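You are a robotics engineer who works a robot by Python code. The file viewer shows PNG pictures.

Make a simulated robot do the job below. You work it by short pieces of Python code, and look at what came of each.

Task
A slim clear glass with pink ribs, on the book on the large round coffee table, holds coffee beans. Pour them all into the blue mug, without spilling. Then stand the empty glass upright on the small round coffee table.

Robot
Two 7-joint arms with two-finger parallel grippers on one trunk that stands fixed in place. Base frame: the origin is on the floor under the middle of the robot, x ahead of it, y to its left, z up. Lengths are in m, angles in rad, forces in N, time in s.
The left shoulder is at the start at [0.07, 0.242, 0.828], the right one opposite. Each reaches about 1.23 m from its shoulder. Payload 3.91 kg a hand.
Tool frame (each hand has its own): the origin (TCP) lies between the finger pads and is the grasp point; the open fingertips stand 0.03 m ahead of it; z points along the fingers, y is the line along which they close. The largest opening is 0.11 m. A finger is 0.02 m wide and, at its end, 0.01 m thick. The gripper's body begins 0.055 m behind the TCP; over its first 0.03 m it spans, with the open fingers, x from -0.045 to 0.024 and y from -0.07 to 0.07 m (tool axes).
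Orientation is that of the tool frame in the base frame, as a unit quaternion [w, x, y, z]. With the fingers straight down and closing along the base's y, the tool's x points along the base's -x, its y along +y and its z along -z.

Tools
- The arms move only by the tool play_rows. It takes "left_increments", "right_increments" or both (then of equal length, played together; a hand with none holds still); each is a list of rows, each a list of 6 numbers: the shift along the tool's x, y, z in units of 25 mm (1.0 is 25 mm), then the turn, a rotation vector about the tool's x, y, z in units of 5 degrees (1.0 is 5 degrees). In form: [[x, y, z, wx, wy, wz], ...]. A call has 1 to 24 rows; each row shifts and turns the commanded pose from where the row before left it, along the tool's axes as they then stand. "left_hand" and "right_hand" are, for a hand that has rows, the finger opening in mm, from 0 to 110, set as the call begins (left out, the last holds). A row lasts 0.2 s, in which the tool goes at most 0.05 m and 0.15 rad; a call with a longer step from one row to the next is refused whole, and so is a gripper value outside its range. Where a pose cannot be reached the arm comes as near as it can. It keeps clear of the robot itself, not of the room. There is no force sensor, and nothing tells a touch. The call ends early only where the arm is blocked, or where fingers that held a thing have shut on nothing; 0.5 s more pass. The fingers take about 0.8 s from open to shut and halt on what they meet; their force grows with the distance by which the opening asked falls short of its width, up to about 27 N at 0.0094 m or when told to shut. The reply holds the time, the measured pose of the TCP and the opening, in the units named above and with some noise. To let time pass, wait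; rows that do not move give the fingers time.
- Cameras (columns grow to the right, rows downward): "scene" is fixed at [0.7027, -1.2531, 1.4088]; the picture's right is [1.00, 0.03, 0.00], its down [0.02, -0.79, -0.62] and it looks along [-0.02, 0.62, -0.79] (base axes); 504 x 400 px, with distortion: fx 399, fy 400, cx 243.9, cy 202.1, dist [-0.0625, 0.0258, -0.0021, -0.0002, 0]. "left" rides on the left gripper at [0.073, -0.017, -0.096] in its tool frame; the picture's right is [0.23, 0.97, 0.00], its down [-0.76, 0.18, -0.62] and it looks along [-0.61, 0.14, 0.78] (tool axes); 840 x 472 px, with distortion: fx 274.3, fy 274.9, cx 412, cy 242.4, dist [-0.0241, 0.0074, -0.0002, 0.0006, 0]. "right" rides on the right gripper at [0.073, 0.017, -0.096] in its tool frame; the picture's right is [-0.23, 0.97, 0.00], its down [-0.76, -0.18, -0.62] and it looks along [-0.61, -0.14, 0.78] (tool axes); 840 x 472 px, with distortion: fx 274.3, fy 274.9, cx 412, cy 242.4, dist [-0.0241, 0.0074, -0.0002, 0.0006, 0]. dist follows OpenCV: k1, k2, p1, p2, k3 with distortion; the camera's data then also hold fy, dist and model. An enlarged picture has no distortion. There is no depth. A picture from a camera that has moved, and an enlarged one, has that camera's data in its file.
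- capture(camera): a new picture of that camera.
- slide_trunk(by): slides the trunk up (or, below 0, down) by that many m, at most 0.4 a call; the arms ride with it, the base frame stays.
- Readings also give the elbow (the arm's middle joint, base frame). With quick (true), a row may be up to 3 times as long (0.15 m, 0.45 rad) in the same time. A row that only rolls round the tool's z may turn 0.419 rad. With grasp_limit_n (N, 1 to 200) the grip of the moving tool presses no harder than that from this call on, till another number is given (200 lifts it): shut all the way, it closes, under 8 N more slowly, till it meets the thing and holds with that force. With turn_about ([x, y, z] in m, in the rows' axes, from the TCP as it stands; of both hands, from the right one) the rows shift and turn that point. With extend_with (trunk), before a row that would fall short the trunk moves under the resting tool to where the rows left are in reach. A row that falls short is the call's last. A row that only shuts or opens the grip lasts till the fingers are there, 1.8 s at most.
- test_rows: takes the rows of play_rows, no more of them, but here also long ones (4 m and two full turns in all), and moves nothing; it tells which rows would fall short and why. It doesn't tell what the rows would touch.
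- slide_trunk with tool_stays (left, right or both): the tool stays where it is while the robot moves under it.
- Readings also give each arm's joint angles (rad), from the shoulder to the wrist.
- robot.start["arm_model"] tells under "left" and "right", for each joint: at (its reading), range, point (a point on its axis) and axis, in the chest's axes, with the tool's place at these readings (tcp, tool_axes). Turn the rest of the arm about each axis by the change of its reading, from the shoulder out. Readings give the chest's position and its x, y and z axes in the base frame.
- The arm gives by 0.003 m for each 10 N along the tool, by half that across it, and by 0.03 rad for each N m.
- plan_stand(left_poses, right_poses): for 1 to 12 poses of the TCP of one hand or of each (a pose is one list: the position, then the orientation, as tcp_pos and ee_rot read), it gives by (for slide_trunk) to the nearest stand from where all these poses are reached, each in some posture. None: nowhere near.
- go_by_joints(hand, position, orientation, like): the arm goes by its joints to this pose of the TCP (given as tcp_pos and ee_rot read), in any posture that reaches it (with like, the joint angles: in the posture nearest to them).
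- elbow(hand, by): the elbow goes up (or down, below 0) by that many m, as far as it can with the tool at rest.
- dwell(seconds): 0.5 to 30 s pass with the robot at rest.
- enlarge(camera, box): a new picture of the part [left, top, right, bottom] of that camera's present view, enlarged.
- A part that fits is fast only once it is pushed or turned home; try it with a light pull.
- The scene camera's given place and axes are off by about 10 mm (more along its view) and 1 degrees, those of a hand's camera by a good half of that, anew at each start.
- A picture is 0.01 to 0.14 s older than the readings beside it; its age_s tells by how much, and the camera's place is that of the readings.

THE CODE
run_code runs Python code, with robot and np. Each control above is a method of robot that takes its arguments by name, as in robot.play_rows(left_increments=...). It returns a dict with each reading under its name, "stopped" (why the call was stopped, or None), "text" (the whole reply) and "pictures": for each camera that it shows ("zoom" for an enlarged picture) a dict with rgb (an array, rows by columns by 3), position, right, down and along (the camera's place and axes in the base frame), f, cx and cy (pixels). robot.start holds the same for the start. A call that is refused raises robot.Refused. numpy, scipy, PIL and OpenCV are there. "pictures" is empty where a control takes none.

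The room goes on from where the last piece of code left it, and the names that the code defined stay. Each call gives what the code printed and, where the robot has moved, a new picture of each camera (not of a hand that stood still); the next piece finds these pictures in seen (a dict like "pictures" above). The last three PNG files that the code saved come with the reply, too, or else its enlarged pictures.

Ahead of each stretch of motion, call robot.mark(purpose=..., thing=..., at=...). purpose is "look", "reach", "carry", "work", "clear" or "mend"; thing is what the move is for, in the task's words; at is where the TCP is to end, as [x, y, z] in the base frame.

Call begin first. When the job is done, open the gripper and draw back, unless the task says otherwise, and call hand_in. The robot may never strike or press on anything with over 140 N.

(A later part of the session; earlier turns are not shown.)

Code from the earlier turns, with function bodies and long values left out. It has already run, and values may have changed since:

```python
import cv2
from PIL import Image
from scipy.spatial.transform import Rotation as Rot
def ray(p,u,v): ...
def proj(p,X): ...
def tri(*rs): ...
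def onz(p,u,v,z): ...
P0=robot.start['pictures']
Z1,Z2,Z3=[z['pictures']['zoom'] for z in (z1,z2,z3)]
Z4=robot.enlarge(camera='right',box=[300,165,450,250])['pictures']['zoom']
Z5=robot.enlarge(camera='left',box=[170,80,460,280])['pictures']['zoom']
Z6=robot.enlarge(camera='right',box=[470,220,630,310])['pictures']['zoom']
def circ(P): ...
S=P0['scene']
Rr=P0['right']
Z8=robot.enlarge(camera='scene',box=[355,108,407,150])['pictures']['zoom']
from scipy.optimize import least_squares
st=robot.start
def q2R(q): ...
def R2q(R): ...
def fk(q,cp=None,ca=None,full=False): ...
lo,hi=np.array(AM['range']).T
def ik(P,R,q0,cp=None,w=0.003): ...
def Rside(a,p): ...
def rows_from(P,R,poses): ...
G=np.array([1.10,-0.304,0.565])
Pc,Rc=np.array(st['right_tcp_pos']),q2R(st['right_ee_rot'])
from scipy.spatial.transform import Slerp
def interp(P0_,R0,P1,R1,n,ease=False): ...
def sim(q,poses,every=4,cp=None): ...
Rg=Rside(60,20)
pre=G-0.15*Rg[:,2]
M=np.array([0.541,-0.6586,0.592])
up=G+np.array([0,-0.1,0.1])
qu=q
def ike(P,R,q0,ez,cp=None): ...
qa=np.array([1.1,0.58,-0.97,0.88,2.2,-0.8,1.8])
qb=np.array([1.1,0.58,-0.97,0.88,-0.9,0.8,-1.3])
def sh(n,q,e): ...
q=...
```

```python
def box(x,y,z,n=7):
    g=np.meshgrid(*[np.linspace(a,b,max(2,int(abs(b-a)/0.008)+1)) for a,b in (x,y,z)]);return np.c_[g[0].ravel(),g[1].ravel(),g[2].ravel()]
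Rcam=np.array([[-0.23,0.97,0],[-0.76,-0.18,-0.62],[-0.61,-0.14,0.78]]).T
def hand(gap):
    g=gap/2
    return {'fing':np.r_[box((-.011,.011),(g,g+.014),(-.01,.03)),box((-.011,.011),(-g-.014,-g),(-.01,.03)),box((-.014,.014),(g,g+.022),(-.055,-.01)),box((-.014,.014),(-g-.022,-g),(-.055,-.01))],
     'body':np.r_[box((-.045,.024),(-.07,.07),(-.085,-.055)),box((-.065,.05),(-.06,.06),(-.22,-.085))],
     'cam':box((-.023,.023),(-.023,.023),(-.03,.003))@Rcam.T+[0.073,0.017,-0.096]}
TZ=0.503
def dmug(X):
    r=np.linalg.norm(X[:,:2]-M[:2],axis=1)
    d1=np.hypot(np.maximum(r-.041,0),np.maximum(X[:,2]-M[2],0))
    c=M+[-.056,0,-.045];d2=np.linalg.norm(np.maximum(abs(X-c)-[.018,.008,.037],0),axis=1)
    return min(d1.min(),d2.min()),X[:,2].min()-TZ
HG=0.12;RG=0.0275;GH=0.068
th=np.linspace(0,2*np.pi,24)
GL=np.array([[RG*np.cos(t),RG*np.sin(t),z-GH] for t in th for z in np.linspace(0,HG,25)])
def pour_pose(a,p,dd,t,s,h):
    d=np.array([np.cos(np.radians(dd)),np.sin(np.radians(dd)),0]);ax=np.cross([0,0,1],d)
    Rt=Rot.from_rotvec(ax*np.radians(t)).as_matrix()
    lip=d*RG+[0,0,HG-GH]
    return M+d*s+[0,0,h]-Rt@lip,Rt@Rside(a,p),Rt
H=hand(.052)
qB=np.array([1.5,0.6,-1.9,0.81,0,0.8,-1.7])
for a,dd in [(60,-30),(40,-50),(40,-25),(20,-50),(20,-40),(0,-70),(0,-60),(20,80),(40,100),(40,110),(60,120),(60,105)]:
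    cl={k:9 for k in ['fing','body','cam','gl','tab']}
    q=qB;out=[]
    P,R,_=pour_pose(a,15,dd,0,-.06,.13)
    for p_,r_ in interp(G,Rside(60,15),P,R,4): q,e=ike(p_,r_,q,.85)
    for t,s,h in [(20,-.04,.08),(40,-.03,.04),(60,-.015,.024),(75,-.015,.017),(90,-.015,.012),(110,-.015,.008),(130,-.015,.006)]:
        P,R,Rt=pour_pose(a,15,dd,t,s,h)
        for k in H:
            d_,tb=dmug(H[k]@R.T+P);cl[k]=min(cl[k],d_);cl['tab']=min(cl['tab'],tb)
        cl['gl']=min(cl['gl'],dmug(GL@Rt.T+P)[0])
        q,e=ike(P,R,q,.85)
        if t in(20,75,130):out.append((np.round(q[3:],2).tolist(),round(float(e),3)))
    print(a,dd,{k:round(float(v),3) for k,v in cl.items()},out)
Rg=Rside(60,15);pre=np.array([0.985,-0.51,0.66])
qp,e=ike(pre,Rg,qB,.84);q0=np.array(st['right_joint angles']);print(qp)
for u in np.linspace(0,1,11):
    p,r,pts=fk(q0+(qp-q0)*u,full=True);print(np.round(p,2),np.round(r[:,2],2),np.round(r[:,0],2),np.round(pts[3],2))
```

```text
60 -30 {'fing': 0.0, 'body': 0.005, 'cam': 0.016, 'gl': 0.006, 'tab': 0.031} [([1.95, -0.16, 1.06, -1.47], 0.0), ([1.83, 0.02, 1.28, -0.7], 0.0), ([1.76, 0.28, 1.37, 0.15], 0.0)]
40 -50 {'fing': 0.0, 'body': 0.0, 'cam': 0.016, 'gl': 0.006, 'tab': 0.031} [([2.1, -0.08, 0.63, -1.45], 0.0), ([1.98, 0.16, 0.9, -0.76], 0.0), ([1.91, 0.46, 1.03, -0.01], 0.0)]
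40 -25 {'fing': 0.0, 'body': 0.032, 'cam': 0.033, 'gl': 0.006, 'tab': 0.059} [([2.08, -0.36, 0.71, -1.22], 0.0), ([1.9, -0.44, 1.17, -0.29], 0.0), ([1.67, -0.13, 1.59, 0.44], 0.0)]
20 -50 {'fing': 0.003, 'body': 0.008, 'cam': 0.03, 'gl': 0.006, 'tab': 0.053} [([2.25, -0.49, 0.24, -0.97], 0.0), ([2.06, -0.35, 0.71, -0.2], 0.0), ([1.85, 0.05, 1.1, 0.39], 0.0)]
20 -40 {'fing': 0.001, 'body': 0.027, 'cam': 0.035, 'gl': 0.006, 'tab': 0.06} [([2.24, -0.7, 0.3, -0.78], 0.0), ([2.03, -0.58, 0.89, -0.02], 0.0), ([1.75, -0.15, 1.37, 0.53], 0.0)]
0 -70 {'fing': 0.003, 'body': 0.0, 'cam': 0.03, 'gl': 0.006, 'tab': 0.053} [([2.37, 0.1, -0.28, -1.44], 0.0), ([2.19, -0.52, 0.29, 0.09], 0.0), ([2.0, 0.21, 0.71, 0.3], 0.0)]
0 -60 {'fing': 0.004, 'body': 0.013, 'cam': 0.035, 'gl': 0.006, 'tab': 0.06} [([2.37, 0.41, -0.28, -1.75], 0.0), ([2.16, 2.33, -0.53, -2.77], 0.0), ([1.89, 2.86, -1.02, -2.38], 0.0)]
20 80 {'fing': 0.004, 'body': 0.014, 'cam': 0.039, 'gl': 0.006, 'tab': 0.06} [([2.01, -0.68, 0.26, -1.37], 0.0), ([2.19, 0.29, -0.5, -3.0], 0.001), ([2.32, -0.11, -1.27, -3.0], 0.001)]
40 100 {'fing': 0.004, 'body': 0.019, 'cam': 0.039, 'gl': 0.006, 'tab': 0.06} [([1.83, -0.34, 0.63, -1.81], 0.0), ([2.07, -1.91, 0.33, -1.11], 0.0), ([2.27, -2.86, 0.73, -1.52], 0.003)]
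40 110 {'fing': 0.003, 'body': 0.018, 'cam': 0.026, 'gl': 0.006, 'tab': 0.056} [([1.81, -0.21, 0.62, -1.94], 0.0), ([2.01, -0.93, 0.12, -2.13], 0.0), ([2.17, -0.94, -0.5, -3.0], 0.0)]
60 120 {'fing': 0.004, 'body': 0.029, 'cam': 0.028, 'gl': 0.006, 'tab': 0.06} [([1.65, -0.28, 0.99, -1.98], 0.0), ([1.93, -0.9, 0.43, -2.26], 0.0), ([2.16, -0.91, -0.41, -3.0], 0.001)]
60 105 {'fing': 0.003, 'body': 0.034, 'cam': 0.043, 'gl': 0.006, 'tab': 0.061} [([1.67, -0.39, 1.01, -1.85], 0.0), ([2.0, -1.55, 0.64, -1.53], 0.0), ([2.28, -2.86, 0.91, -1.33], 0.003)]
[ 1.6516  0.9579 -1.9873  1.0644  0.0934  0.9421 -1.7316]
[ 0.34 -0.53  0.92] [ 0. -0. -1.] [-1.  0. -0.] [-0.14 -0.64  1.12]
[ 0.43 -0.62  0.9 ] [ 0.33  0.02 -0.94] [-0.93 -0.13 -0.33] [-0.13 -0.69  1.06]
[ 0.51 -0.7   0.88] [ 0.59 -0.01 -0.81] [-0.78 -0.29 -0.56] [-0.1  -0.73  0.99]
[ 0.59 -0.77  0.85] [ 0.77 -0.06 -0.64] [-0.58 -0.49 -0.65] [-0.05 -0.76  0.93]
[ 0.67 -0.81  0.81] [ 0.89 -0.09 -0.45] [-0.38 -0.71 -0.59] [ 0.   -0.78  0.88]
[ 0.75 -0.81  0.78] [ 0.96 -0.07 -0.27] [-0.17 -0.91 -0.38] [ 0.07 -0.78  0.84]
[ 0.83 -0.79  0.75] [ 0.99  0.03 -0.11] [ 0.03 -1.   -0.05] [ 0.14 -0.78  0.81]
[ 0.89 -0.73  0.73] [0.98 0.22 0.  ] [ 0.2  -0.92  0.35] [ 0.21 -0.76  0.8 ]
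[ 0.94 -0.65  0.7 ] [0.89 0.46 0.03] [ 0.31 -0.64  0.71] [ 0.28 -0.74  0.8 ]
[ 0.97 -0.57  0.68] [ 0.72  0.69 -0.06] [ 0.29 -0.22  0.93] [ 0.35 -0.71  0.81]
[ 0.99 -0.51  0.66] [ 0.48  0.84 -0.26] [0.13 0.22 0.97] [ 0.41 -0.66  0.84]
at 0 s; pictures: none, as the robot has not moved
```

```python
G=np.array([1.10,-0.304,0.552]);Rg=Rside(60,20);pre=G-0.22*Rg[:,2]
qp,e=ike(pre,Rg,qB,.84);print(pre,qp,e)
robot.mark(purpose='reach',thing='slim clear glass with pink ribs',at=list(map(float,G)))
try:
    r=robot.go_by_joints(hand='right',position=list(map(float,pre)),orientation=R2q(Rg),like=list(map(float,qp)))
    print(r['text'])
except robot.Refused as ex: print('refused',ex)
```

```text
[ 0.9966 -0.483   0.6272] [ 1.6515  0.9105 -2.0322  1.0598  0.0488  0.8931 -1.706 ] 3.8659805077259035e-07
time_s: 6.5
left_tcp_pos: [0.7572, -0.0955, 0.9821]
left_ee_rot: [-0.001, 0.0, 1.0, 0.001]
left_finger_gap: 0.11
left_joint angles: [1.787, 0.227, -1.19, 1.445, 1.737, -2.012, 1.297]
left_elbow: [0.5865, 0.331, 0.9502]
right_tcp_pos: [0.9967, -0.4832, 0.6273]
right_ee_rot: [-0.288, 0.71, 0.41, 0.496]
right_finger_gap: 0.11
right_joint angles: [1.628, 0.937, -1.957, 1.093, -0.03, 0.878, -1.665]
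right_elbow: [0.4197, -0.6565, 0.8283]
trunk travel left (down, up): [-0.273, 0.667]
chest position: [0.0081, -0.0028, 0.8319]
chest axes: [[0.9999, 0.0001, -0.0108], [-0.0001, 1.0, 0.004], [0.0108, -0.004, 0.9999]]
at 7 s; pictures: scene, right
```

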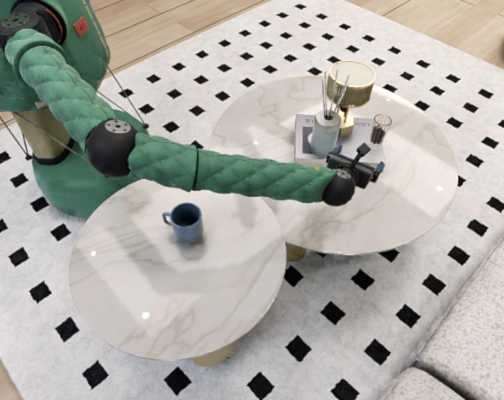

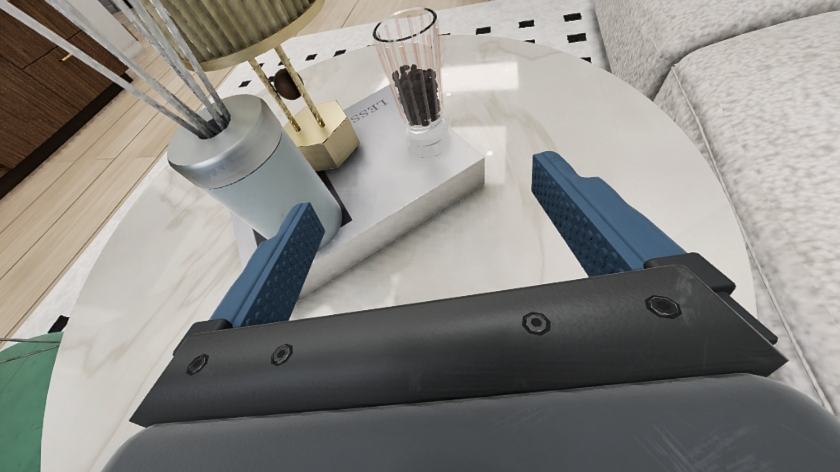

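```python
V1=seen['right'];last=r
Za=robot.enlarge(camera='right',box=[280,0,560,170])['pictures']['zoom']
Zb=robot.enlarge(camera='scene',box=[300,100,420,215])['pictures']['zoom']
print({k:v for k,v in Za.items() if k!='rgb'})
```

```text
{'position': array([ 0.9779, -0.5497,  0.7291]), 'right': array([ 0.8049, -0.5524, -0.2164]), 'down': array([-0.5773, -0.6453, -0.5003]), 'along': array([ 0.1367,  0.5277, -0.8383]), 'f': 749.1, 'cx': 398.3, 'cy': 672.0, 'age_s': 0.113}
at 7 s; pictures: 026_zoom.png, 027_zoom.png
```

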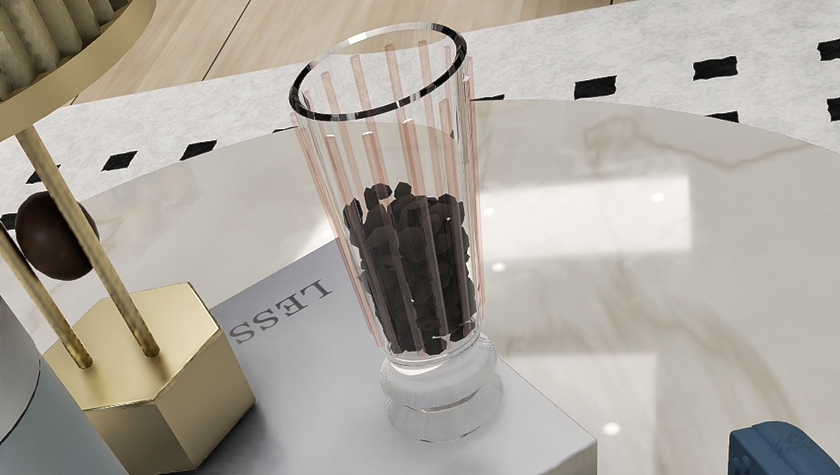

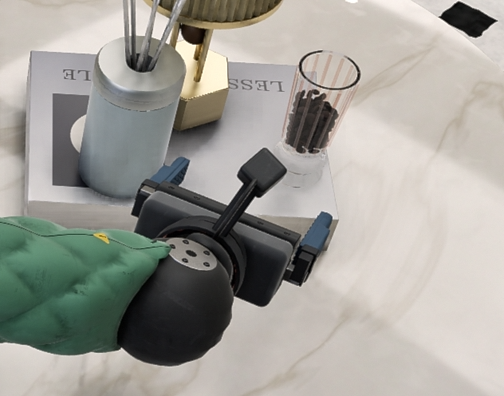

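```python
rimA=[(289,100),(310,63),(370,30),(420,21),(467,44),(445,85),(390,113),(330,122)]
rimS=[(183,104),(205,69),(255,59),(320,78),(354,128),(330,160),(285,170),(215,150)]
for z in [.605,.61,.615,.62,.625]:
    print(z,circ([onz(Za,u,v,z) for u,v in rimA]),circ([onz(Z8,u,v,z) for u,v in rimS]))
for z in [.49,.494,.498]:
    print('foot',z,circ([onz(Za,u,v,z) for u,v in [(386,410),(400,433),(435,442),(475,430),(500,402)]]))
print('corner',tri(ray(Za,597,439),ray(Z1,341,344)),onz(Za,597,439,.494))
print('L',tri(ray(Za,333,291),ray(Z8,140,171)))
print('fingertips',proj(V1,[np.array(last['right_tcp_pos'])+q2R(last['right_ee_rot'])@v for v in ([0,.055,.03],[0,-.055,.03],[.01,.055,.03],[-.01,.055,.03],[.01,-.055,.03],[-.01,-.055,.03])]))
```

```text
0.605 (array([ 1.145 , -0.2429]), np.float64(0.03716734289645193), np.float64(0.001231356993472781)) (array([ 1.105 , -0.2925]), np.float64(0.02763613207559453), np.float64(0.00012033859110113966))
0.61 (array([ 1.1383, -0.2553]), np.float64(0.03566986735669337), np.float64(0.0011817455110605256)) (array([ 1.1025, -0.2985]), np.float64(0.027464222819090407), np.float64(0.00011959003056926782))
0.615 (array([ 1.1316, -0.2677]), np.float64(0.03417239181698195), np.float64(0.0011321340286482213)) (array([ 1.1   , -0.3045]), np.float64(0.02729231356256766), np.float64(0.00011884147003742138))
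0.62 (array([ 1.1248, -0.28  ]), np.float64(0.03267491627723199), np.float64(0.0010825225462358452)) (array([ 1.0975, -0.3104]), np.float64(0.02712040430607993), np.float64(0.00011809290950555132))
0.625 (array([ 1.1181, -0.2924]), np.float64(0.0311774407374731), np.float64(0.0010329110638236183)) (array([ 1.095 , -0.3164]), np.float64(0.026948495049567624), np.float64(0.00011734434897374527))
foot 0.49 (array([ 1.1189, -0.2893]), np.float64(0.027877873617865243), np.float64(0.0001921947954538079))
foot 0.494 (array([ 1.1166, -0.2936]), np.float64(0.027411493465294832), np.float64(0.0001889794914730002))
foot 0.498 (array([ 1.1142, -0.298 ]), np.float64(0.026945113312784603), np.float64(0.0001857641874921357))
corner (array([ 1.1129, -0.4019,  0.5349]), [0.004283732662519296, 0.004283732662519559]) [ 1.1462 -0.3649  0.494 ]
L (array([ 1.0867, -0.2621,  0.551 ]), [0.00535713185683287, 0.005357131856833078])
fingertips [[518.4622 180.4918]
 [317.913  221.456 ]
 [518.5737 161.9906]
 [518.3445 197.469 ]
 [309.9318 206.5568]
 [325.3133 235.2463]]
at 7 s; pictures: none, as the robot has not moved
```

```python
Zc=robot.enlarge(camera='right',box=[240,180,380,260])['pictures']['zoom']
Zd=robot.enlarge(camera='right',box=[480,135,620,215])['pictures']['zoom']
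Ze=robot.enlarge(camera='scene',box=[320,130,396,190])['pictures']['zoom']
Pl,Rl=np.array(last['right_tcp_pos']),q2R(last['right_ee_rot'])
tips=np.array([[.01,.055,.03],[-.01,.055,.03],[.01,.065,.03],[.01,-.055,.03],[-.01,-.055,.03],[.01,-.065,.03]])
for Z in (Zc,Zd,Ze): print(proj(Z,tips@Rl.T+Pl))
```

```text
[[1654.5148 -104.1514]
 [1652.4517  105.3042]
 [1781.1571 -131.1687]
 [ 422.3748  158.7074]
 [ 513.8828  327.7452]
 [ 323.1783  179.8695]]
[[  231.0148   163.1581]
 [  228.9623   371.5489]
 [  357.0133   136.2782]
 [ -994.8609   424.6806]
 [ -903.8182   592.859 ]
 [-1093.5531   445.7351]]
[[408.746  195.4605]
 [390.9144 236.6914]
 [431.9479 204.5459]
 [162.2711  98.9448]
 [147.4342 139.8491]
 [140.6298  90.4705]]
at 7 s; pictures: 028_zoom.png, 029_zoom.png, 030_zoom.png
```

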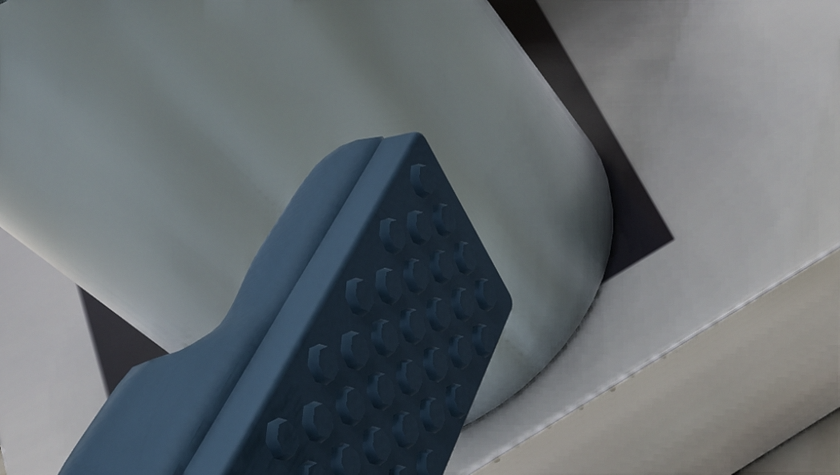

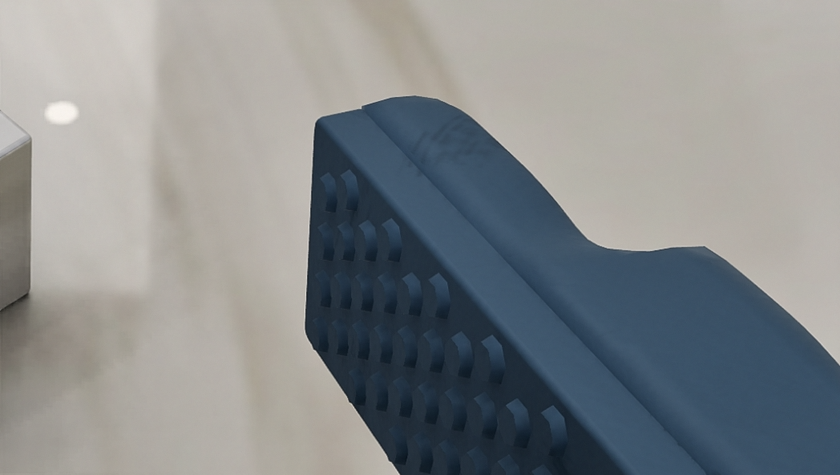

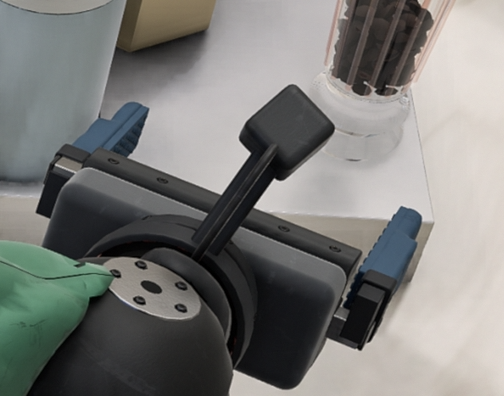

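```python
from scipy import ndimage as ndi
def blobs(p):
    g=p['rgb'].astype(float).mean(2);lab,n=ndi.label(g<110);out=[]
    for i in range(1,n+1):
        m=lab==i;A=m.sum()
        if A<25 or A>1500: continue
        ys,xs=np.nonzero(m)
        if xs.min()<2 or ys.min()<2 or xs.max()>g.shape[1]-3 or ys.max()>g.shape[0]-3: continue
        ring=ndi.binary_dilation(m,iterations=4)&~ndi.binary_dilation(m,iterations=2)
        if g[ring].min()<140 or np.median(g[m])>70: continue
        cnt=cv2.findContours(m.astype(np.uint8),cv2.RETR_EXTERNAL,cv2.CHAIN_APPROX_NONE)[0][0][:,0]
        u,v=xs.mean(),ys.mean();X=onz(p,u,v,.01)
        ar=A*abs(np.cross(onz(p,u+1,v,.01)-X,onz(p,u,v+1,.01)-X)[2])
        out.append((u,v,X,ar))
    med=np.median([o[3] for o in out])
    return [o for o in out if .8*med<o[3]<1.25*med]
BS,BR,BL=[blobs(P0[c]) for c in ('scene','right','left')]
print(len(BS),len(BR),len(BL))
carp=[]
for b in BS:
    obs=[('s',S,b[0],b[1])]
    for k,B,p in (('r',BR,P0['right']),('l',BL,P0['left'])):
        d=[np.linalg.norm(c[2]-b[2]) for c in B];j=int(np.argmin(d))
        if d[j]<.06: obs.append((k,p,B[j][0],B[j][1]));print(k,b[2],B[j][2]-b[2])
    if len(obs)>1: carp.append(obs)
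def corr(p,x):
    A=np.c_[p['right'],p['down'],p['along']];q=dict(p)
    q['position']=p['position']+A@x[:3];B=A@Rot.from_rotvec(x[3:]).as_matrix()
    q['right'],q['down'],q['along']=B.T;return q
pts={'b--':[('s',Z1,66,329),('l',Z5,320,41),('r',Z6,276,262)],'b-+':[('s',Z1,71,198),('l',Z5,577,121)],
'bs--':[('s',Z1,91,315),('l',Z5,346,77),('r',Z6,314,288)],'bs-+':[('s',Z1,90,235),('l',Z5,499,123),('r',Z6,577,260)],
'bs+-':[('s',Z1,190,322),('r',Zc,674,239)],'b+-':[('r',Za,597,439),('s',Ze,434,222)],'bL':[('r',Za,329,293),('s',Z8,137,171)],
't+-':[('r',Zd,30,293),('s',Z1,333,374)],'t--':[('s',Z1,66,358),('l',Z5,340,31),('r',Z6,253,208)],
'mug':[('s',Z3,257,152),('r',Z4,411,313)],'lamp':[('s',Z1,243,77),('l',Z5,421,375)]}
for i,o in enumerate(carp): pts[f'c{i}']=o
names=list(pts)
X0=np.array([tri(*[ray(p,u,v) for k,p,u,v in pts[n]])[0] for n in names])
footA=[(386,410),(400,433),(435,442),(475,430),(500,402)]
def res(x):
    C={'s':x[:6],'r':x[6:12],'l':x[12:18]};zb,zt,zc,py,pz,px,gx,gy,gz,gr,fr=x[18:29];X=x[29:].reshape(-1,3);r=[]
    r+=list(C['s']/[.01,.01,.015,.015,.015,.015])+list(C['r']/[.005,.005,.007,.009,.009,.009])+list(C['l']/[.005,.005,.007,.009,.009,.009])
    r+=[(py-.056)/.001,(pz-.03)/.001,(px-.01)/.0005,(zc-.008)/.006]
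    for n,Xi in zip(names,X):
        for k,p,u,v in pts[n]:
            s=p['f']*(.002 if k!='s' else .001)*(2 if n in('lamp','mug') else 1)
            r+=list((proj(corr(p,C[k]),Xi)[0]-[u,v])/s)
        if n[0] in 'btc': r.append((Xi[2]-{'b':zb,'t':zt,'c':zc}[n[0]])/.0007)
    for k,p,T,uv in [('r',Zc,(px,-py,pz),(423,131)),('r',Zc,(-px,-py,pz),(514,309)),('r',Zd,(px,py,pz),(315,118)),('r',Zd,(-px,py,pz),(305,338)),('s',Ze,(px,py,pz),(401,206)),('s',Ze,(px,-py,pz),(149,108))]:
        r+=list((proj(corr(p,C[k]),Rl@np.array(T)+Pl)[0]-uv)/(4 if k=='r' else 2.5))
    for k,p,L,z,rr,s in [('r',Za,rimA,gz,gr,.001),('s',Z8,rimS,gz,gr,.0007),('r',Za,footA,zb,fr,.0015),('s',Z2,[(153,318),(170,345),(205,358),(240,349),(255,328)],zb,fr,.0015)]:
        pc=corr(p,C[k]);r+=[(np.linalg.norm(onz(pc,u,v,z)[:2]-[gx,gy])-rr)/s for u,v in L]
    return np.array(r)
x0=np.r_[np.zeros(18),.494,.45,.008,.056,.03,.01,1.1,-.304,.62,.027,.025,X0.ravel()]
sol=least_squares(res,x0,loss='soft_l1',x_scale=.01)
print(sol.cost,len(sol.fun),np.abs(sol.fun).max())
print(sol.x[:18].reshape(3,6));print(sol.x[18:29]);print(np.sqrt(np.diag(np.linalg.inv(sol.jac.T@sol.jac)))[18:29])
for n,Xi in zip(names[:11],sol.x[29:].reshape(-1,3)):print(n,Xi)
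CS,CR=sol.x[:6],sol.x[6:12]
```

```text
57 19 37
l [1.0363 1.6791 0.01  ] [0.0012 0.0261 0.    ]
l [0.9026 1.5429 0.01  ] [-0.0019  0.0262  0.    ]
l [1.1805 1.539  0.01  ] [0.001  0.0203 0.    ]
l [0.775  1.4185 0.01  ] [-0.0027  0.0253  0.    ]
l [1.0511 1.408  0.01  ] [-0.0002  0.0202  0.    ]
l [1.3281 1.4017 0.01  ] [-0.0006  0.0152  0.    ]
l [0.6397 1.2886 0.01  ] [-0.0021  0.0221  0.    ]
l [0.9158 1.2666 0.01  ] [-0.0022  0.0188  0.    ]
l [1.1938 1.2629 0.01  ] [-0.0006  0.0155  0.    ]
l [1.4663 1.2549 0.01  ] [0.0001 0.0121 0.    ]
l [0.51   1.1569 0.01  ] [-0.0032  0.0209  0.    ]
l [0.7814 1.141  0.01  ] [-0.0023  0.0192  0.    ]
l [1.0599 1.134  0.01  ] [-0.0011  0.0157  0.    ]
l [1.3404 1.1179 0.01  ] [-0.0017  0.0119  0.    ]
r [1.6127 1.1116 0.01  ] [-0.0247 -0.0011  0.    ]
l [0.6559 1.0075 0.01  ] [-0.0022  0.0187  0.    ]
l [0.9298 0.9932 0.01  ] [-0.0005  0.0164  0.    ]
r [1.2023 0.9874 0.01  ] [-0.0149  0.0057  0.    ]
l [1.2023 0.9874 0.01  ] [0.0003 0.0083 0.    ]
r [1.4806 0.9794 0.01  ] [-0.0218  0.0012  0.    ]
l [0.5227 0.8752 0.01  ] [-0.0019  0.0179  0.    ]
l [0.8013 0.8689 0.01  ] [-0.0005  0.0142  0.    ]
r [1.0733 0.8567 0.01  ] [-0.0162  0.0112  0.    ]
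l [1.0733 0.8567 0.01  ] [-0.0024  0.0125  0.    ]
l [0.6675 0.731  0.01  ] [-0.0011  0.0149  0.    ]
l [1.7733 0.6944 0.01  ] [-0.0063  0.0073  0.    ]
l [0.5293 0.5989 0.01  ] [-0.0014  0.0152  0.    ]
l [1.6483 0.5529 0.01  ] [-0.0068  0.0059  0.    ]
l [1.79   0.4138 0.01  ] [-0.0089  0.0067  0.    ]
l [1.8046 0.1328 0.01  ] [-0.0111  0.0087  0.    ]
16.03475499586171 265 2.100140188377724
[[ 0.0045 -0.0062 -0.0026 -0.0006 -0.0013  0.0057]
 [-0.0027 -0.0008  0.0055 -0.0189 -0.0019 -0.0008]
 [ 0.0019  0.0032 -0.0069 -0.0021 -0.0104 -0.0015]]
[ 0.5054  0.4615  0.0106  0.0561  0.0298  0.01    1.1003 -0.3133  0.6269
  0.0271  0.0244]
[0.0015 0.0023 0.0038 0.0006 0.0009 0.0002 0.0011 0.0018 0.0013 0.0003
 0.0009]
b-- [ 0.8452 -0.3572  0.5053]
b-+ [ 0.8609 -0.1433  0.5052]
bs-- [ 0.8697 -0.3379  0.5055]
bs-+ [ 0.8781 -0.2093  0.5054]
bs+- [ 0.9756 -0.3451  0.5054]
b+- [ 1.1283 -0.3772  0.5053]
bL [ 1.1066 -0.204   0.5053]
t+- [ 1.1292 -0.3767  0.4614]
t-- [ 0.8469 -0.3577  0.4616]
mug [ 0.543  -0.6604  0.6041]
lamp [ 1.0026 -0.2163  0.716 ]
at 7 s; pictures: none, as the robot has not moved
```

```python
cmd=[pre.copy(),Rg.copy()]
def play(poses,**kw):
    global last
    rows=rows_from(cmd[0],cmd[1],poses)
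    r=robot.play_rows(right_increments=rows,**kw);last=r
    cmd[0],cmd[1]=poses[-1][0].copy(),poses[-1][1].copy()
    P,R=np.array(r['right_tcp_pos']),q2R(r['right_ee_rot'])
    print('stopped',r['stopped'],'t',r['time_s'],'P',P,'err',P-cmd[0],Rot.from_matrix(R@cmd[1].T).as_rotvec(),'gap',r['right_finger_gap'],'\n q',r['right_joint angles'],'elb',r['right_elbow'],'chest',r['chest position'])
    return r
G=np.array([1.1003,-0.3133,0.5635])
p1=G-0.075*Rg[:,2]
poses=interp(cmd[0],cmd[1],p1,Rg,7,True)
print(robot.test_rows(right_increments=rows_from(*cmd,poses+[(G,Rg)]))['text'])
robot.mark(purpose='reach',thing='slim clear glass with pink ribs',at=list(map(float,G)))
r=play(poses,right_hand=90)
Zf=robot.enlarge(camera='right',box=[230,0,630,260])['pictures']['zoom']
```

```text
every row is in reach
stopped None t 8.7 P [ 1.0663 -0.3739  0.5887] err [ 0.0012  0.0004 -0.0005] [-0.0009  0.0055  0.0053] gap 0.0898 
 q [1.534, 0.74, -1.899, 0.953, -0.01, 0.812, -1.672] elb [0.493, -0.582, 0.8023] chest [0.009, -0.0024, 0.8354]
at 9 s; pictures: scene, right, 033_zoom.png
```

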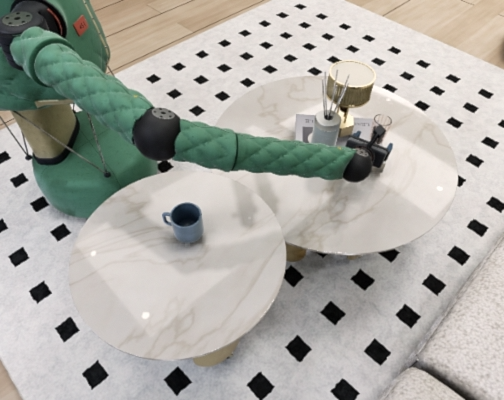

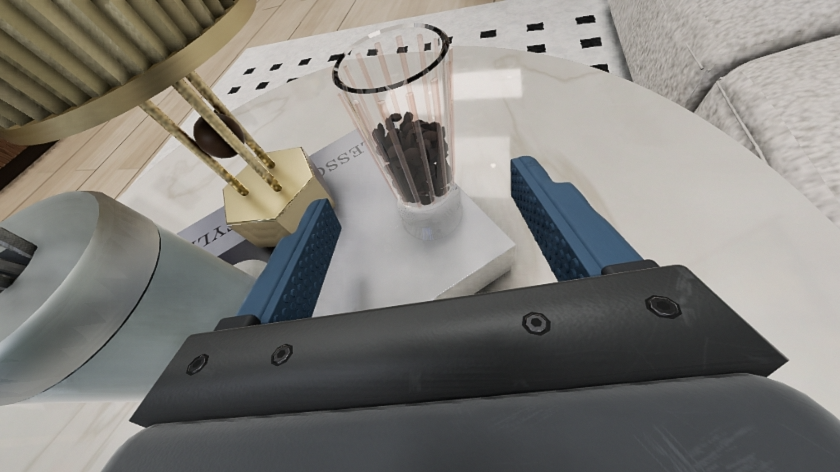

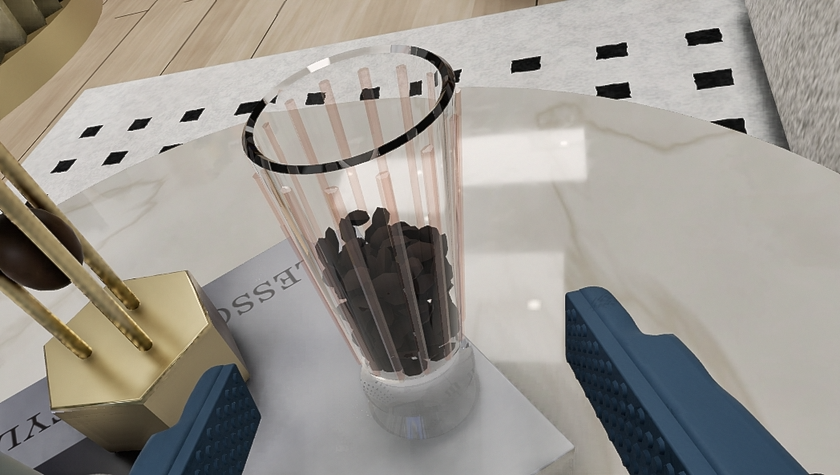

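```python
rimF=[(242,143),(260,100),(320,59),(395,44),(440,55),(455,82),(435,120),(380,157),(300,174),(260,166)]
pc=corr(Zf,CR)
for z in [.623,.625,.627,.629]:
    print(z,circ([onz(pc,u,v,z) for u,v in rimF]),circ([onz(corr(Za,CR),u,v,z) for u,v in rimA]))
print('foot',circ([onz(pc,u,v,.5054) for u,v in [(371,408),(388,431),(420,439),(455,428),(477,398)]]))
print('corner',onz(pc,574,446,.5054),tri(ray(pc,574,446),ray(corr(Za,CR),597,439)))
```

```text
0.623 (array([ 1.1049, -0.302 ]), np.float64(0.029208536651302866), np.float64(0.0003707866510529383)) (array([ 1.1057, -0.3043]), np.float64(0.02842351840591716), np.float64(0.0004671997902577083))
0.625 (array([ 1.1031, -0.3061]), np.float64(0.02829162241539247), np.float64(0.0003591469183649457)) (array([ 1.1032, -0.3089]), np.float64(0.02786896552266087), np.float64(0.000458084557335512))
0.627 (array([ 1.1013, -0.3103]), np.float64(0.027374708179517343), np.float64(0.00034750718567698945)) (array([ 1.1007, -0.3136]), np.float64(0.027314412639398093), np.float64(0.0004489693244134361))
0.629 (array([ 1.0995, -0.3144]), np.float64(0.026457793943644694), np.float64(0.000335867452989059)) (array([ 1.0982, -0.3183]), np.float64(0.02675985975615281), np.float64(0.00043985409149106))
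foot (array([ 1.1007, -0.3117]), np.float64(0.024718441101166357), np.float64(4.9842373612696785e-05))
corner [ 1.1294 -0.3742  0.5054] (array([ 1.1325, -0.3721,  0.4988]), [0.00012070364876736645, 0.00012070364876752])
at 9 s; pictures: none, as the robot has not moved
```

```python
G=np.array([1.1003,-0.3115,0.5645])
robot.mark(purpose='reach',thing='slim clear glass with pink ribs',at=list(map(float,G)))
r=play(interp(cmd[0],cmd[1],G,Rg,5,True))
r=play([(G,Rg)],right_hand=0,grasp_limit_n=18)
grasp=r
Zg=robot.enlarge(camera='scene',box=[340,100,416,160])['pictures']['zoom']
```

```text
stopped None t 10.2 P [ 1.0998 -0.3114  0.5651] err [-0.0005  0.0001  0.0006] [-0.0009  0.0055  0.0053] gap 0.0898 
 q [1.496, 0.616, -1.892, 0.841, 0.017, 0.798, -1.682] elb [0.5309, -0.5277, 0.7808] chest [0.0096, -0.0019, 0.8358]
stopped None t 12.5 P [ 1.1002 -0.3113  0.5647] err [-0.0001  0.0002  0.0002] [0.0048 0.0036 0.0031] gap 0.0449 
 q [1.494, 0.616, -1.888, 0.841, 0.016, 0.798, -1.681] elb [0.5306, -0.5261, 0.7822] chest [0.0098, -0.0019, 0.8357]
at 12 s; pictures: scene, right, 037_zoom.png
```

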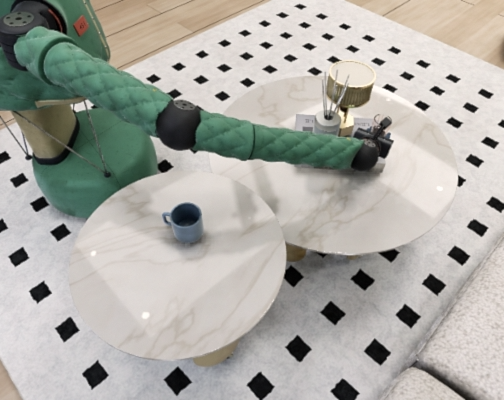

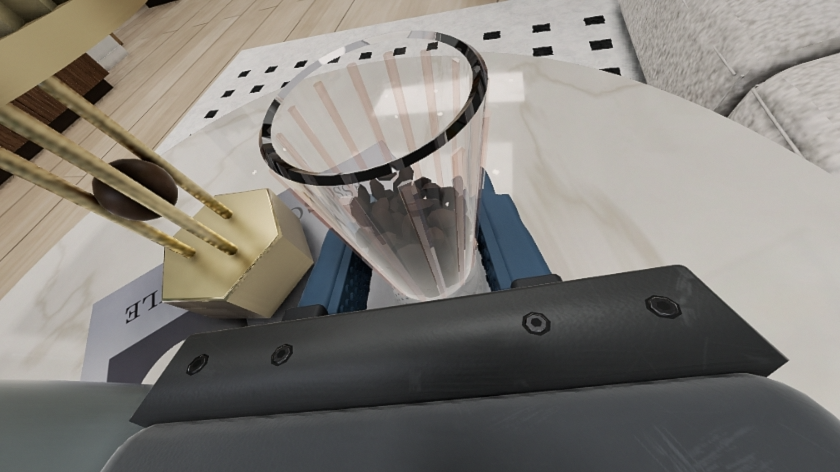

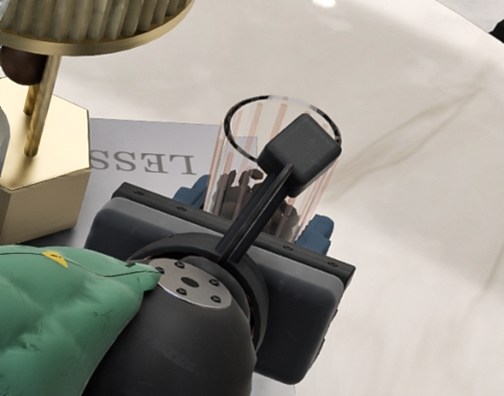

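```python
Vg=seen['right']
rimH=[(259,145),(271,101),(310,63),(364,40),(430,30),(470,42),(489,78),(474,122),(430,158),(375,180),(320,186),(275,172)]
for z in [.625,.627,.629]: print(z,circ([onz(corr(Vg,CR),u,v,z) for u,v in rimH]))
Sc=corr(S,CS);Rr_=corr(Rr,CR)
for z in [.598,.601,.604,.607]:
    print('mug',z,circ([onz(corr(Z3,CS),u,v,z) for u,v in [(160,160),(262,74),(354,140),(250,230),(190,100),(325,205)]])[:2],circ([onz(corr(Z4,CR),u,v,z) for u,v in [(290,305),(405,214),(532,320),(420,413)]])[:2])
for z in [.5,.505,.51,.515,.52]:
    print(z,circ([onz(Sc,u,v,z) for u,v in [(69,268),(180,169),(287,255),(170,360),(100,205),(250,328)]])[:2],circ([onz(Rr_,u,v,z) for u,v in [(203,130),(320,19),(489,170),(360,285),(435,60)]])[:2])
print('handle',tri(ray(corr(Z3,CS),160,148),ray(corr(Z4,CR),405,188)),onz(corr(Z3,CS),118,145,.585))
M=np.array([0.543,-0.6604,0.604]);TZ=0.514;HG=0.1215;GH=0.059;RG=0.0272
H=hand(.045)
prof=[(20,-.04,.10),(40,-.03,.055),(60,-.02,.028),(75,-.018,.019),(90,-.017,.013),(110,-.016,.008),(130,-.015,.006)]
for a,dd in [(40,-25),(30,-35),(30,-45),(20,-50),(20,-45),(10,-55)]:
    cl={k:9 for k in ['fing','body','cam','gl','tab']}
    q=np.array(last['right_joint angles']);out=[]
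    P,R,_=pour_pose(a,20,dd,0,-.06,.13)
    for p_,r_ in interp(G,Rg,P,R,4): q,e=ike(p_,r_,q,.85)
    for t,s,h in prof:
        P,R,Rt=pour_pose(a,20,dd,t,s,h)
        for k in H:
            d_,tb=dmug(H[k]@R.T+P);cl[k]=min(cl[k],d_);cl['tab']=min(cl['tab'],tb)
        cl['gl']=min(cl['gl'],dmug((GL+[0,0,.01])@Rt.T+P)[0])
        q,e=ike(P,R,q,.85)
        if t in(20,75,130):out.append((np.round(q[3:],2).tolist(),round(float(e),3)))
    print(a,dd,{k:round(float(v),3) for k,v in cl.items()},out)
```

```text
0.625 (array([ 1.1024, -0.3063]), np.float64(0.029710541642201896), np.float64(0.0005103467517203872))
0.627 (array([ 1.1013, -0.3099]), np.float64(0.028083830693138565), np.float64(0.00048240425713913873))
0.629 (array([ 1.1002, -0.3135]), np.float64(0.026457119744095012), np.float64(0.000454461762557925))
mug 0.598 (array([ 0.5419, -0.6551]), np.float64(0.04061430702581533)) (array([ 0.549, -0.663]), np.float64(0.040275548509542555))
mug 0.601 (array([ 0.5425, -0.6573]), np.float64(0.040465102135688366)) (array([ 0.5471, -0.662 ]), np.float64(0.03998524991162102))
mug 0.604 (array([ 0.5431, -0.6595]), np.float64(0.040315897245578845)) (array([ 0.5451, -0.661 ]), np.float64(0.03969495131370403))
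mug 0.607 (array([ 0.5438, -0.6617]), np.float64(0.04016669235546832)) (array([ 0.5432, -0.66  ]), np.float64(0.039404652715800126))
0.5 (array([ 0.5159, -0.6968]), np.float64(0.28899936825991307)) (array([ 0.5313, -0.7176]), np.float64(0.2888875033687482))
0.505 (array([ 0.517 , -0.6999]), np.float64(0.2874194716238763)) (array([ 0.5288, -0.7157]), np.float64(0.2860784888989428))
0.51 (array([ 0.518 , -0.7029]), np.float64(0.28583957498784)) (array([ 0.5264, -0.7139]), np.float64(0.2832694744291353))
0.515 (array([ 0.5191, -0.7059]), np.float64(0.28425967835180516)) (array([ 0.5239, -0.712 ]), np.float64(0.28046045995932983))
0.52 (array([ 0.5201, -0.7089]), np.float64(0.28267978171576824)) (array([ 0.5214, -0.7101]), np.float64(0.27765144548952425))
handle (array([ 0.5013, -0.6512,  0.5948]), [0.00160457273023564, 0.0016045727302355245]) [ 0.4796 -0.644   0.585 ]
40 -25 {'fing': 0.0, 'body': 0.033, 'cam': 0.021, 'gl': 0.006, 'tab': 0.059} [([2.09, -0.52, 0.78, -1.03], 0.0), ([1.9, -0.47, 1.27, -0.25], 0.0), ([1.67, -0.09, 1.66, 0.46], 0.0)]
30 -35 {'fing': 0.005, 'body': 0.024, 'cam': 0.021, 'gl': 0.006, 'tab': 0.059} [([2.17, -0.63, 0.58, -0.85], 0.0), ([1.97, -0.47, 1.09, -0.16], 0.0), ([1.73, -0.05, 1.49, 0.47], 0.0)]
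30 -45 {'fing': 0.007, 'body': 0.002, 'cam': 0.017, 'gl': 0.006, 'tab': 0.049} [([2.18, -0.53, 0.52, -0.93], 0.0), ([2.0, -0.26, 0.93, -0.32], 0.0), ([1.82, 0.15, 1.24, 0.32], 0.0)]
20 -50 {'fing': 0.012, 'body': 0.004, 'cam': 0.019, 'gl': 0.006, 'tab': 0.054} [([2.25, -0.84, 0.35, -0.57], 0.0), ([2.06, -0.38, 0.81, -0.14], 0.0), ([1.84, 0.09, 1.18, 0.39], 0.0)]
20 -45 {'fing': 0.011, 'body': 0.014, 'cam': 0.021, 'gl': 0.006, 'tab': 0.059} [([2.25, -0.89, 0.39, -0.53], 0.0), ([2.04, -0.49, 0.9, -0.05], 0.0), ([1.79, -0.01, 1.31, 0.48], 0.0)]
10 -55 {'fing': 0.015, 'body': 0.005, 'cam': 0.021, 'gl': 0.006, 'tab': 0.059} [([2.32, -1.53, 0.27, 0.19], 0.0), ([2.1, -0.55, 0.7, 0.08], 0.0), ([1.86, 0.03, 1.12, 0.47], 0.0)]
at 12 s; pictures: none, as the robot has not moved
```

```python
from scipy.interpolate import PchipInterpolator as PC, CubicSpline
M=np.array([0.5436,-0.6605,0.6055]);TZ=0.517
Rh=Rot.from_euler('z',166,degrees=True).as_matrix()
def dmug(X):
    r=np.linalg.norm(X[:,:2]-M[:2],axis=1)
    d1=np.hypot(np.maximum(r-.0405,0),np.maximum(X[:,2]-M[2],0))
    Y=(X-M)@Rh-[.054,0,-.043];d2=np.linalg.norm(np.maximum(abs(Y)-[.016,.006,.035],0),axis=1)
    return min(d1.min(),d2.min()),X[:,2].min()-TZ
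H['cam']=box((-.017,.017),(-.017,.017),(-.028,.003))@Rcam.T+[0.073,0.017,-0.096]
HG=.1225
GL=np.array([[(RG+.001-(HG-z)*.055)*np.cos(t),(RG+.001-(HG-z)*.055)*np.sin(t),z-GH] for t in th for z in np.linspace(0,HG,40)])
prof=np.array([(0,-.05,.16),(20,-.035,.115),(40,-.025,.072),(60,-.018,.038),(75,-.017,.023),(90,-.017,.014),(110,-.016,.008),(135,-.013,.006)])
sf,hf=PC(prof[:,0],prof[:,1]),PC(prof[:,0],prof[:,2])
for a,dd in [(30,-30),(25,-35),(20,-45),(20,-40),(20,-35),(15,-40),(10,-45),(10,-40)]:
    cl={k:(9,0) for k in ['fing','body','cam','gl']}
    q=np.array(last['right_joint angles']);out=[]
    P,R,_=pour_pose(a,20,dd,0,-.05,.16)
    for p_,r_ in interp(G,Rg,P,R,4): q,e=ike(p_,r_,q,.85)
    for t in [20,30,45,60,68,75,82,90,100,110,120,135]:
        P,R,Rt=pour_pose(a,20,dd,t,float(sf(t)),float(hf(t)))
        for k in H: cl[k]=min(cl[k],(round(float(dmug(H[k]@R.T+P)[0]),3),t))
        cl['gl']=min(cl['gl'],(round(float(dmug(GL@Rt.T+P)[0]),3),t))
        q,e=ike(P,R,q,.85)
        if t in(30,75,135):out.append(np.round(q[3:],2).tolist())
    print(a,dd,cl,out)
```

```text
30 -30 {'fing': (0.007, 60), 'body': (0.037, 120), 'cam': (0.027, 135), 'gl': (0.005, 135)} [[2.13, -0.71, 0.72, -0.63], [1.96, -0.56, 1.17, -0.1], [1.66, -0.09, 1.65, 0.58]]
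25 -35 {'fing': (0.01, 60), 'body': (0.037, 120), 'cam': (0.027, 135), 'gl': (0.005, 135)} [[2.17, -0.79, 0.63, -0.51], [1.99, -0.57, 1.08, -0.04], [1.69, -0.07, 1.56, 0.59]]
20 -45 {'fing': (0.009, 60), 'body': (0.031, 90), 'cam': (0.026, 120), 'gl': (0.005, 135)} [[2.21, -0.84, 0.5, -0.41], [2.04, -0.5, 0.9, -0.04], [1.77, 0.04, 1.34, 0.53]]
20 -40 {'fing': (0.01, 68), 'body': (0.037, 120), 'cam': (0.027, 135), 'gl': (0.005, 135)} [[2.21, -0.9, 0.55, -0.37], [2.02, -0.59, 0.99, 0.02], [1.72, -0.05, 1.47, 0.59]]
20 -35 {'fing': (0.01, 60), 'body': (0.04, 135), 'cam': (0.029, 135), 'gl': (0.005, 135)} [[2.21, -0.95, 0.59, -0.33], [2.01, -0.67, 1.08, 0.07], [1.68, -0.13, 1.61, 0.64]]
15 -40 {'fing': (0.012, 75), 'body': (0.04, 135), 'cam': (0.029, 135), 'gl': (0.005, 135)} [[2.24, -1.09, 0.52, -0.15], [2.04, -0.7, 1.0, 0.14], [1.71, -0.11, 1.52, 0.65]]
10 -45 {'fing': (0.012, 68), 'body': (0.04, 135), 'cam': (0.029, 135), 'gl': (0.005, 135)} [[2.28, -1.28, 0.47, 0.09], [2.07, -0.73, 0.92, 0.22], [1.74, -0.09, 1.43, 0.66]]
10 -40 {'fing': (0.012, 45), 'body': (0.043, 135), 'cam': (0.03, 135), 'gl': (0.005, 135)} [[2.27, -1.3, 0.52, 0.09], [2.06, -0.8, 1.02, 0.26], [1.69, -0.17, 1.57, 0.7]]
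at 12 s; pictures: none, as the robot has not moved
```

```python
A_,DD=20,-40
def pp(t): return pour_pose(A_,20,DD,t,float(sf(t)),float(hf(t)))[:2]
def trap(n,a=4,b=4):
    v=np.ones(n)
    v[:a]=(np.arange(a)+.5)/a;v[n-b:]=((np.arange(b)+.5)/b)[::-1]
    return np.cumsum(v)/v.sum()
def path(W,u):
    W=np.array(W);s=np.r_[0,np.cumsum(np.linalg.norm(np.diff(W,axis=0),axis=1))];f=PC(s,W)
    ss=np.linspace(0,s[-1],400);L=np.r_[0,np.cumsum(np.linalg.norm(np.diff(f(ss),axis=0),axis=1))]
    return f(np.interp(u*L[-1],L,ss))
ss_=lambda x:(lambda y:y*y*(3-2*y))(np.clip(x,0,1))
Pe,Re=pp(20);print(Pe)
u=trap(24,5,5)
Ps=path([G,G+[0,-.002,.025],[1.07,-.40,.65],[.88,-.54,.70],[.62,-.585,.705],Pe],u)
poses=[(P,pour_pose(60+(A_-60)*ss_((x-.15)/.8),20,DD,20*ss_((x-.75)/.25),0,0)[1]) for P,x in zip(Ps,u)]
ALL=np.r_[H['fing'],H['body'],H['cam'],GL@Rside(0,20)]
print('mug',min(dmug(ALL@R.T+P)[0] for P,R in poses),'vase',min(np.linalg.norm((ALL@R.T+P)[:,:2]-[.935,-.322],axis=1).min() for P,R in poses),'lamp',min(np.linalg.norm((ALL@R.T+P)[:,:2]-[1.003,-.216],axis=1).min() for P,R in poses))
rows=np.array(rows_from(*cmd,poses));print(np.linalg.norm(rows[:,:3],axis=1).max()*.025,np.radians(np.linalg.norm(rows[:,3:],axis=1).max()*5))
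t=robot.test_rows(right_increments=rows_from(*cmd,poses[1::2]+[pp(t) for t in range(35,136,10)]));print(t['text'])
if t['text'].startswith('every row') and min(dmug(ALL@R.T+P)[0] for P,R in poses)>.015:
    robot.mark(purpose='carry',thing='glass of coffee beans, to the blue mug',at=list(map(float,Pe)))
    r=play(poses)
    Zh=robot.enlarge(camera='scene',box=[100,140,230,260])['pictures']['zoom']
```

```text
[ 0.4806 -0.6076  0.6701]
mug 0.025465097109553667 vase 0.0679393950408855 lamp 0.09557114920332715
0.04186349049315986 0.10593103019852136
every row is in reach
stopped None t 18.3 P [ 0.4817 -0.6077  0.6712] err [ 0.0011 -0.0001  0.0011] [-0.0025 -0.0024 -0.0037] gap 0.0449 
 q [1.892, 2.128, -1.901, 2.255, -1.236, 0.648, -0.243] elb [-0.1695, -0.7212, 0.7341] chest [0.005, -0.0042, 0.8337]
at 18 s; pictures: scene, right, 041_zoom.png
```

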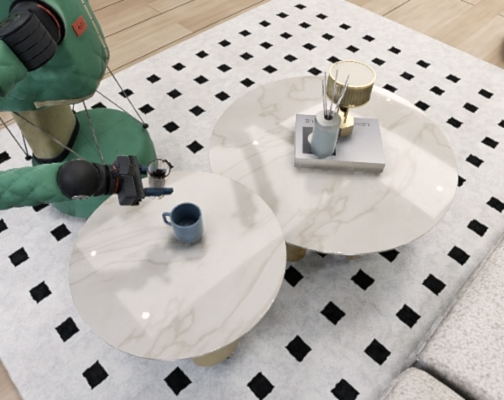

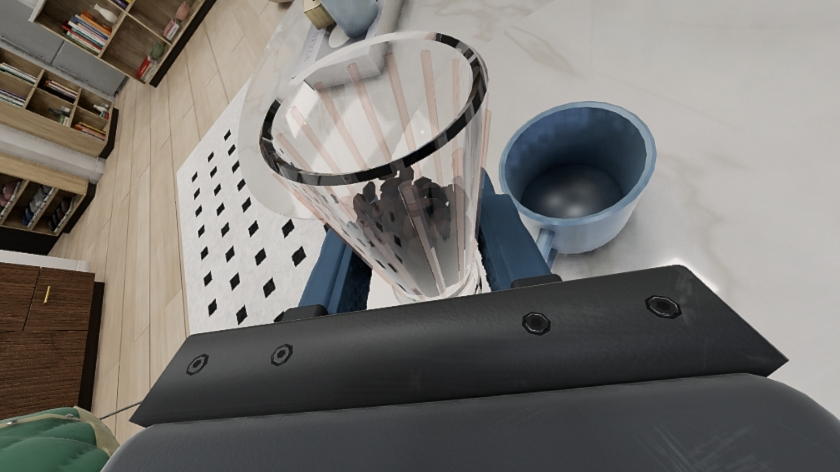

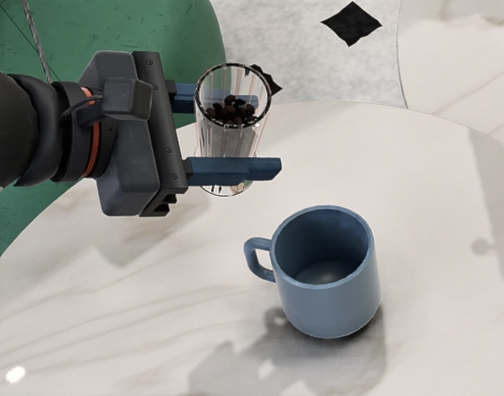

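```python
Vm=seen['right'];lastm=last
mugH=[(499,170),(508,141),(540,113),(590,101),(630,111),(653,136),(656,160),(640,191),(600,216),(556,224),(520,210)]
for z in [.600,.603,.606,.609]: print(z,circ([onz(corr(Vm,CR),u,v,z) for u,v in mugH]))
Pl2,Rl2=np.array(last['right_tcp_pos']),q2R(last['right_ee_rot'])
Pg_,Rg_=np.array(grasp['right_tcp_pos']),q2R(grasp['right_ee_rot'])
rimT=Rg_.T@(np.array([1.1008,-.3117,.628])-Pg_);print(rimT,Rside(0,20)@rimT)
print('rim in scene',proj(corr(Zh,CS),Pl2+Rl2@rimT))
Zi=robot.enlarge(camera='right',box=[440,90,740,265])['pictures']['zoom']
```

```text
0.6 (array([ 0.5503, -0.6611]), np.float64(0.040115074420583485), np.float64(0.0003957816710228816))
0.603 (array([ 0.5486, -0.6612]), np.float64(0.03939511865459236), np.float64(0.0003886784735280884))
0.606 (array([ 0.5469, -0.6612]), np.float64(0.038675162888602795), np.float64(0.0003815752760333262))
0.609 (array([ 0.5451, -0.6613]), np.float64(0.037955207122610496), np.float64(0.0003744720785385441))
[ 0.0595  0.0004 -0.0216] [ 0.0001 -0.0004  0.0633]
rim in scene [[243.4969  96.7224]]
at 18 s; pictures: 043_zoom.png
```

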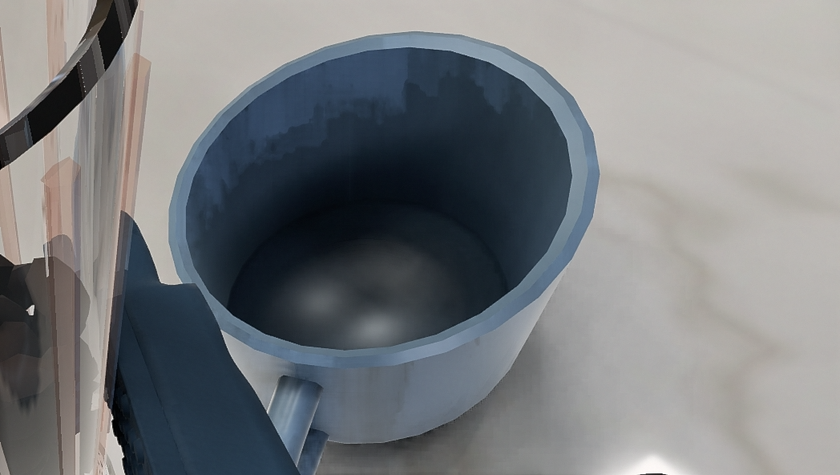

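```python
M=np.array([0.5497,-0.661,0.6012])
ts=20+48*trap(10,3,3)
poses=[pp(t) for t in ts]
off=cmd[0]-pp(20)[0]
poses=[(P+off*(1-(t-20)/48)**2,R) for (P,R),t in zip(poses,ts)]
robot.mark(purpose='work',thing='pour the coffee beans into the blue mug',at=list(map(float,pp(135)[0])))
r=play(poses)
Zj=robot.enlarge(camera='scene',box=[125,165,225,250])['pictures']['zoom']
```

```text
stopped None t 20.6 P [ 0.4825 -0.6049  0.6321] err [-0.0011  0.0006  0.0004] [-0.0002  0.0027 -0.0016] gap 0.0449 
 q [1.808, 1.969, -1.908, 2.058, -0.815, 1.018, 0.103] elb [-0.0983, -0.7554, 0.7743] chest [0.0055, -0.0044, 0.8338]
at 21 s; pictures: scene, right, 045_zoom.png
```

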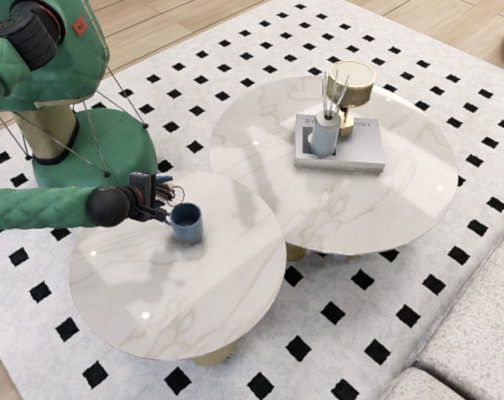

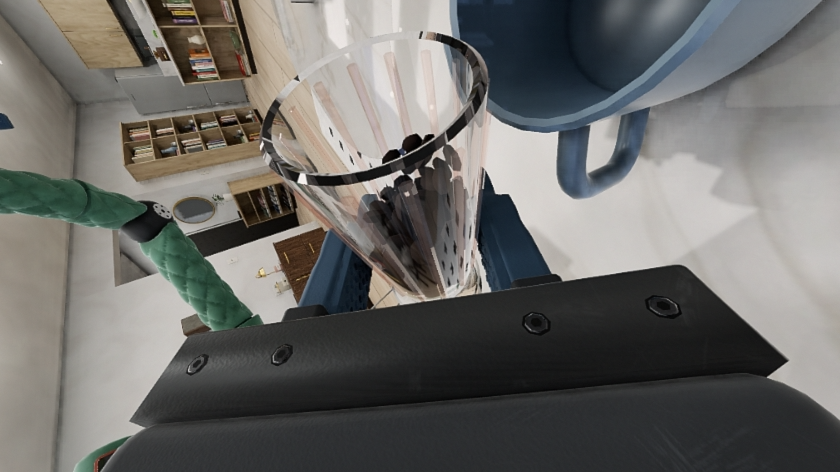

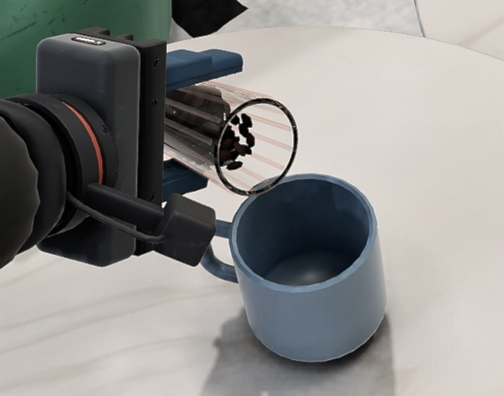

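```python
def overlay(p,C,name,shift=np.zeros(3),sc=1):
    pc=corr(p,C);im=cv2.resize(np.ascontiguousarray(p['rgb']),None,fx=sc,fy=sc,interpolation=cv2.INTER_CUBIC)
    P,R=np.array(last['right_tcp_pos']),q2R(last['right_ee_rot'])
    a=np.linspace(0,2*np.pi,50);c=np.c_[np.cos(a),np.sin(a),0*a]
    rim=(c*RG+[0,0,HG-GH])@Rside(0,20)@R.T+P;lip=rim[np.argmin(rim[:,2])]
    for X,col in ((M+.0403*c,(255,255,0)),(rim,(0,255,0)),(np.array([lip,[lip[0],lip[1],M[2]],M]),(255,0,0))):
        for uv in proj(pc,X+shift): cv2.circle(im,tuple(int(v) for v in uv*sc),2,col,-1)
    Image.fromarray(im).save(name)
overlay(seen['right'],CR,'o1.png');overlay(Zj,CS,'o2.png',np.array([-.007,.002,0]),2)
```

```text
at 21 s; pictures: o1.png, o2.png
```

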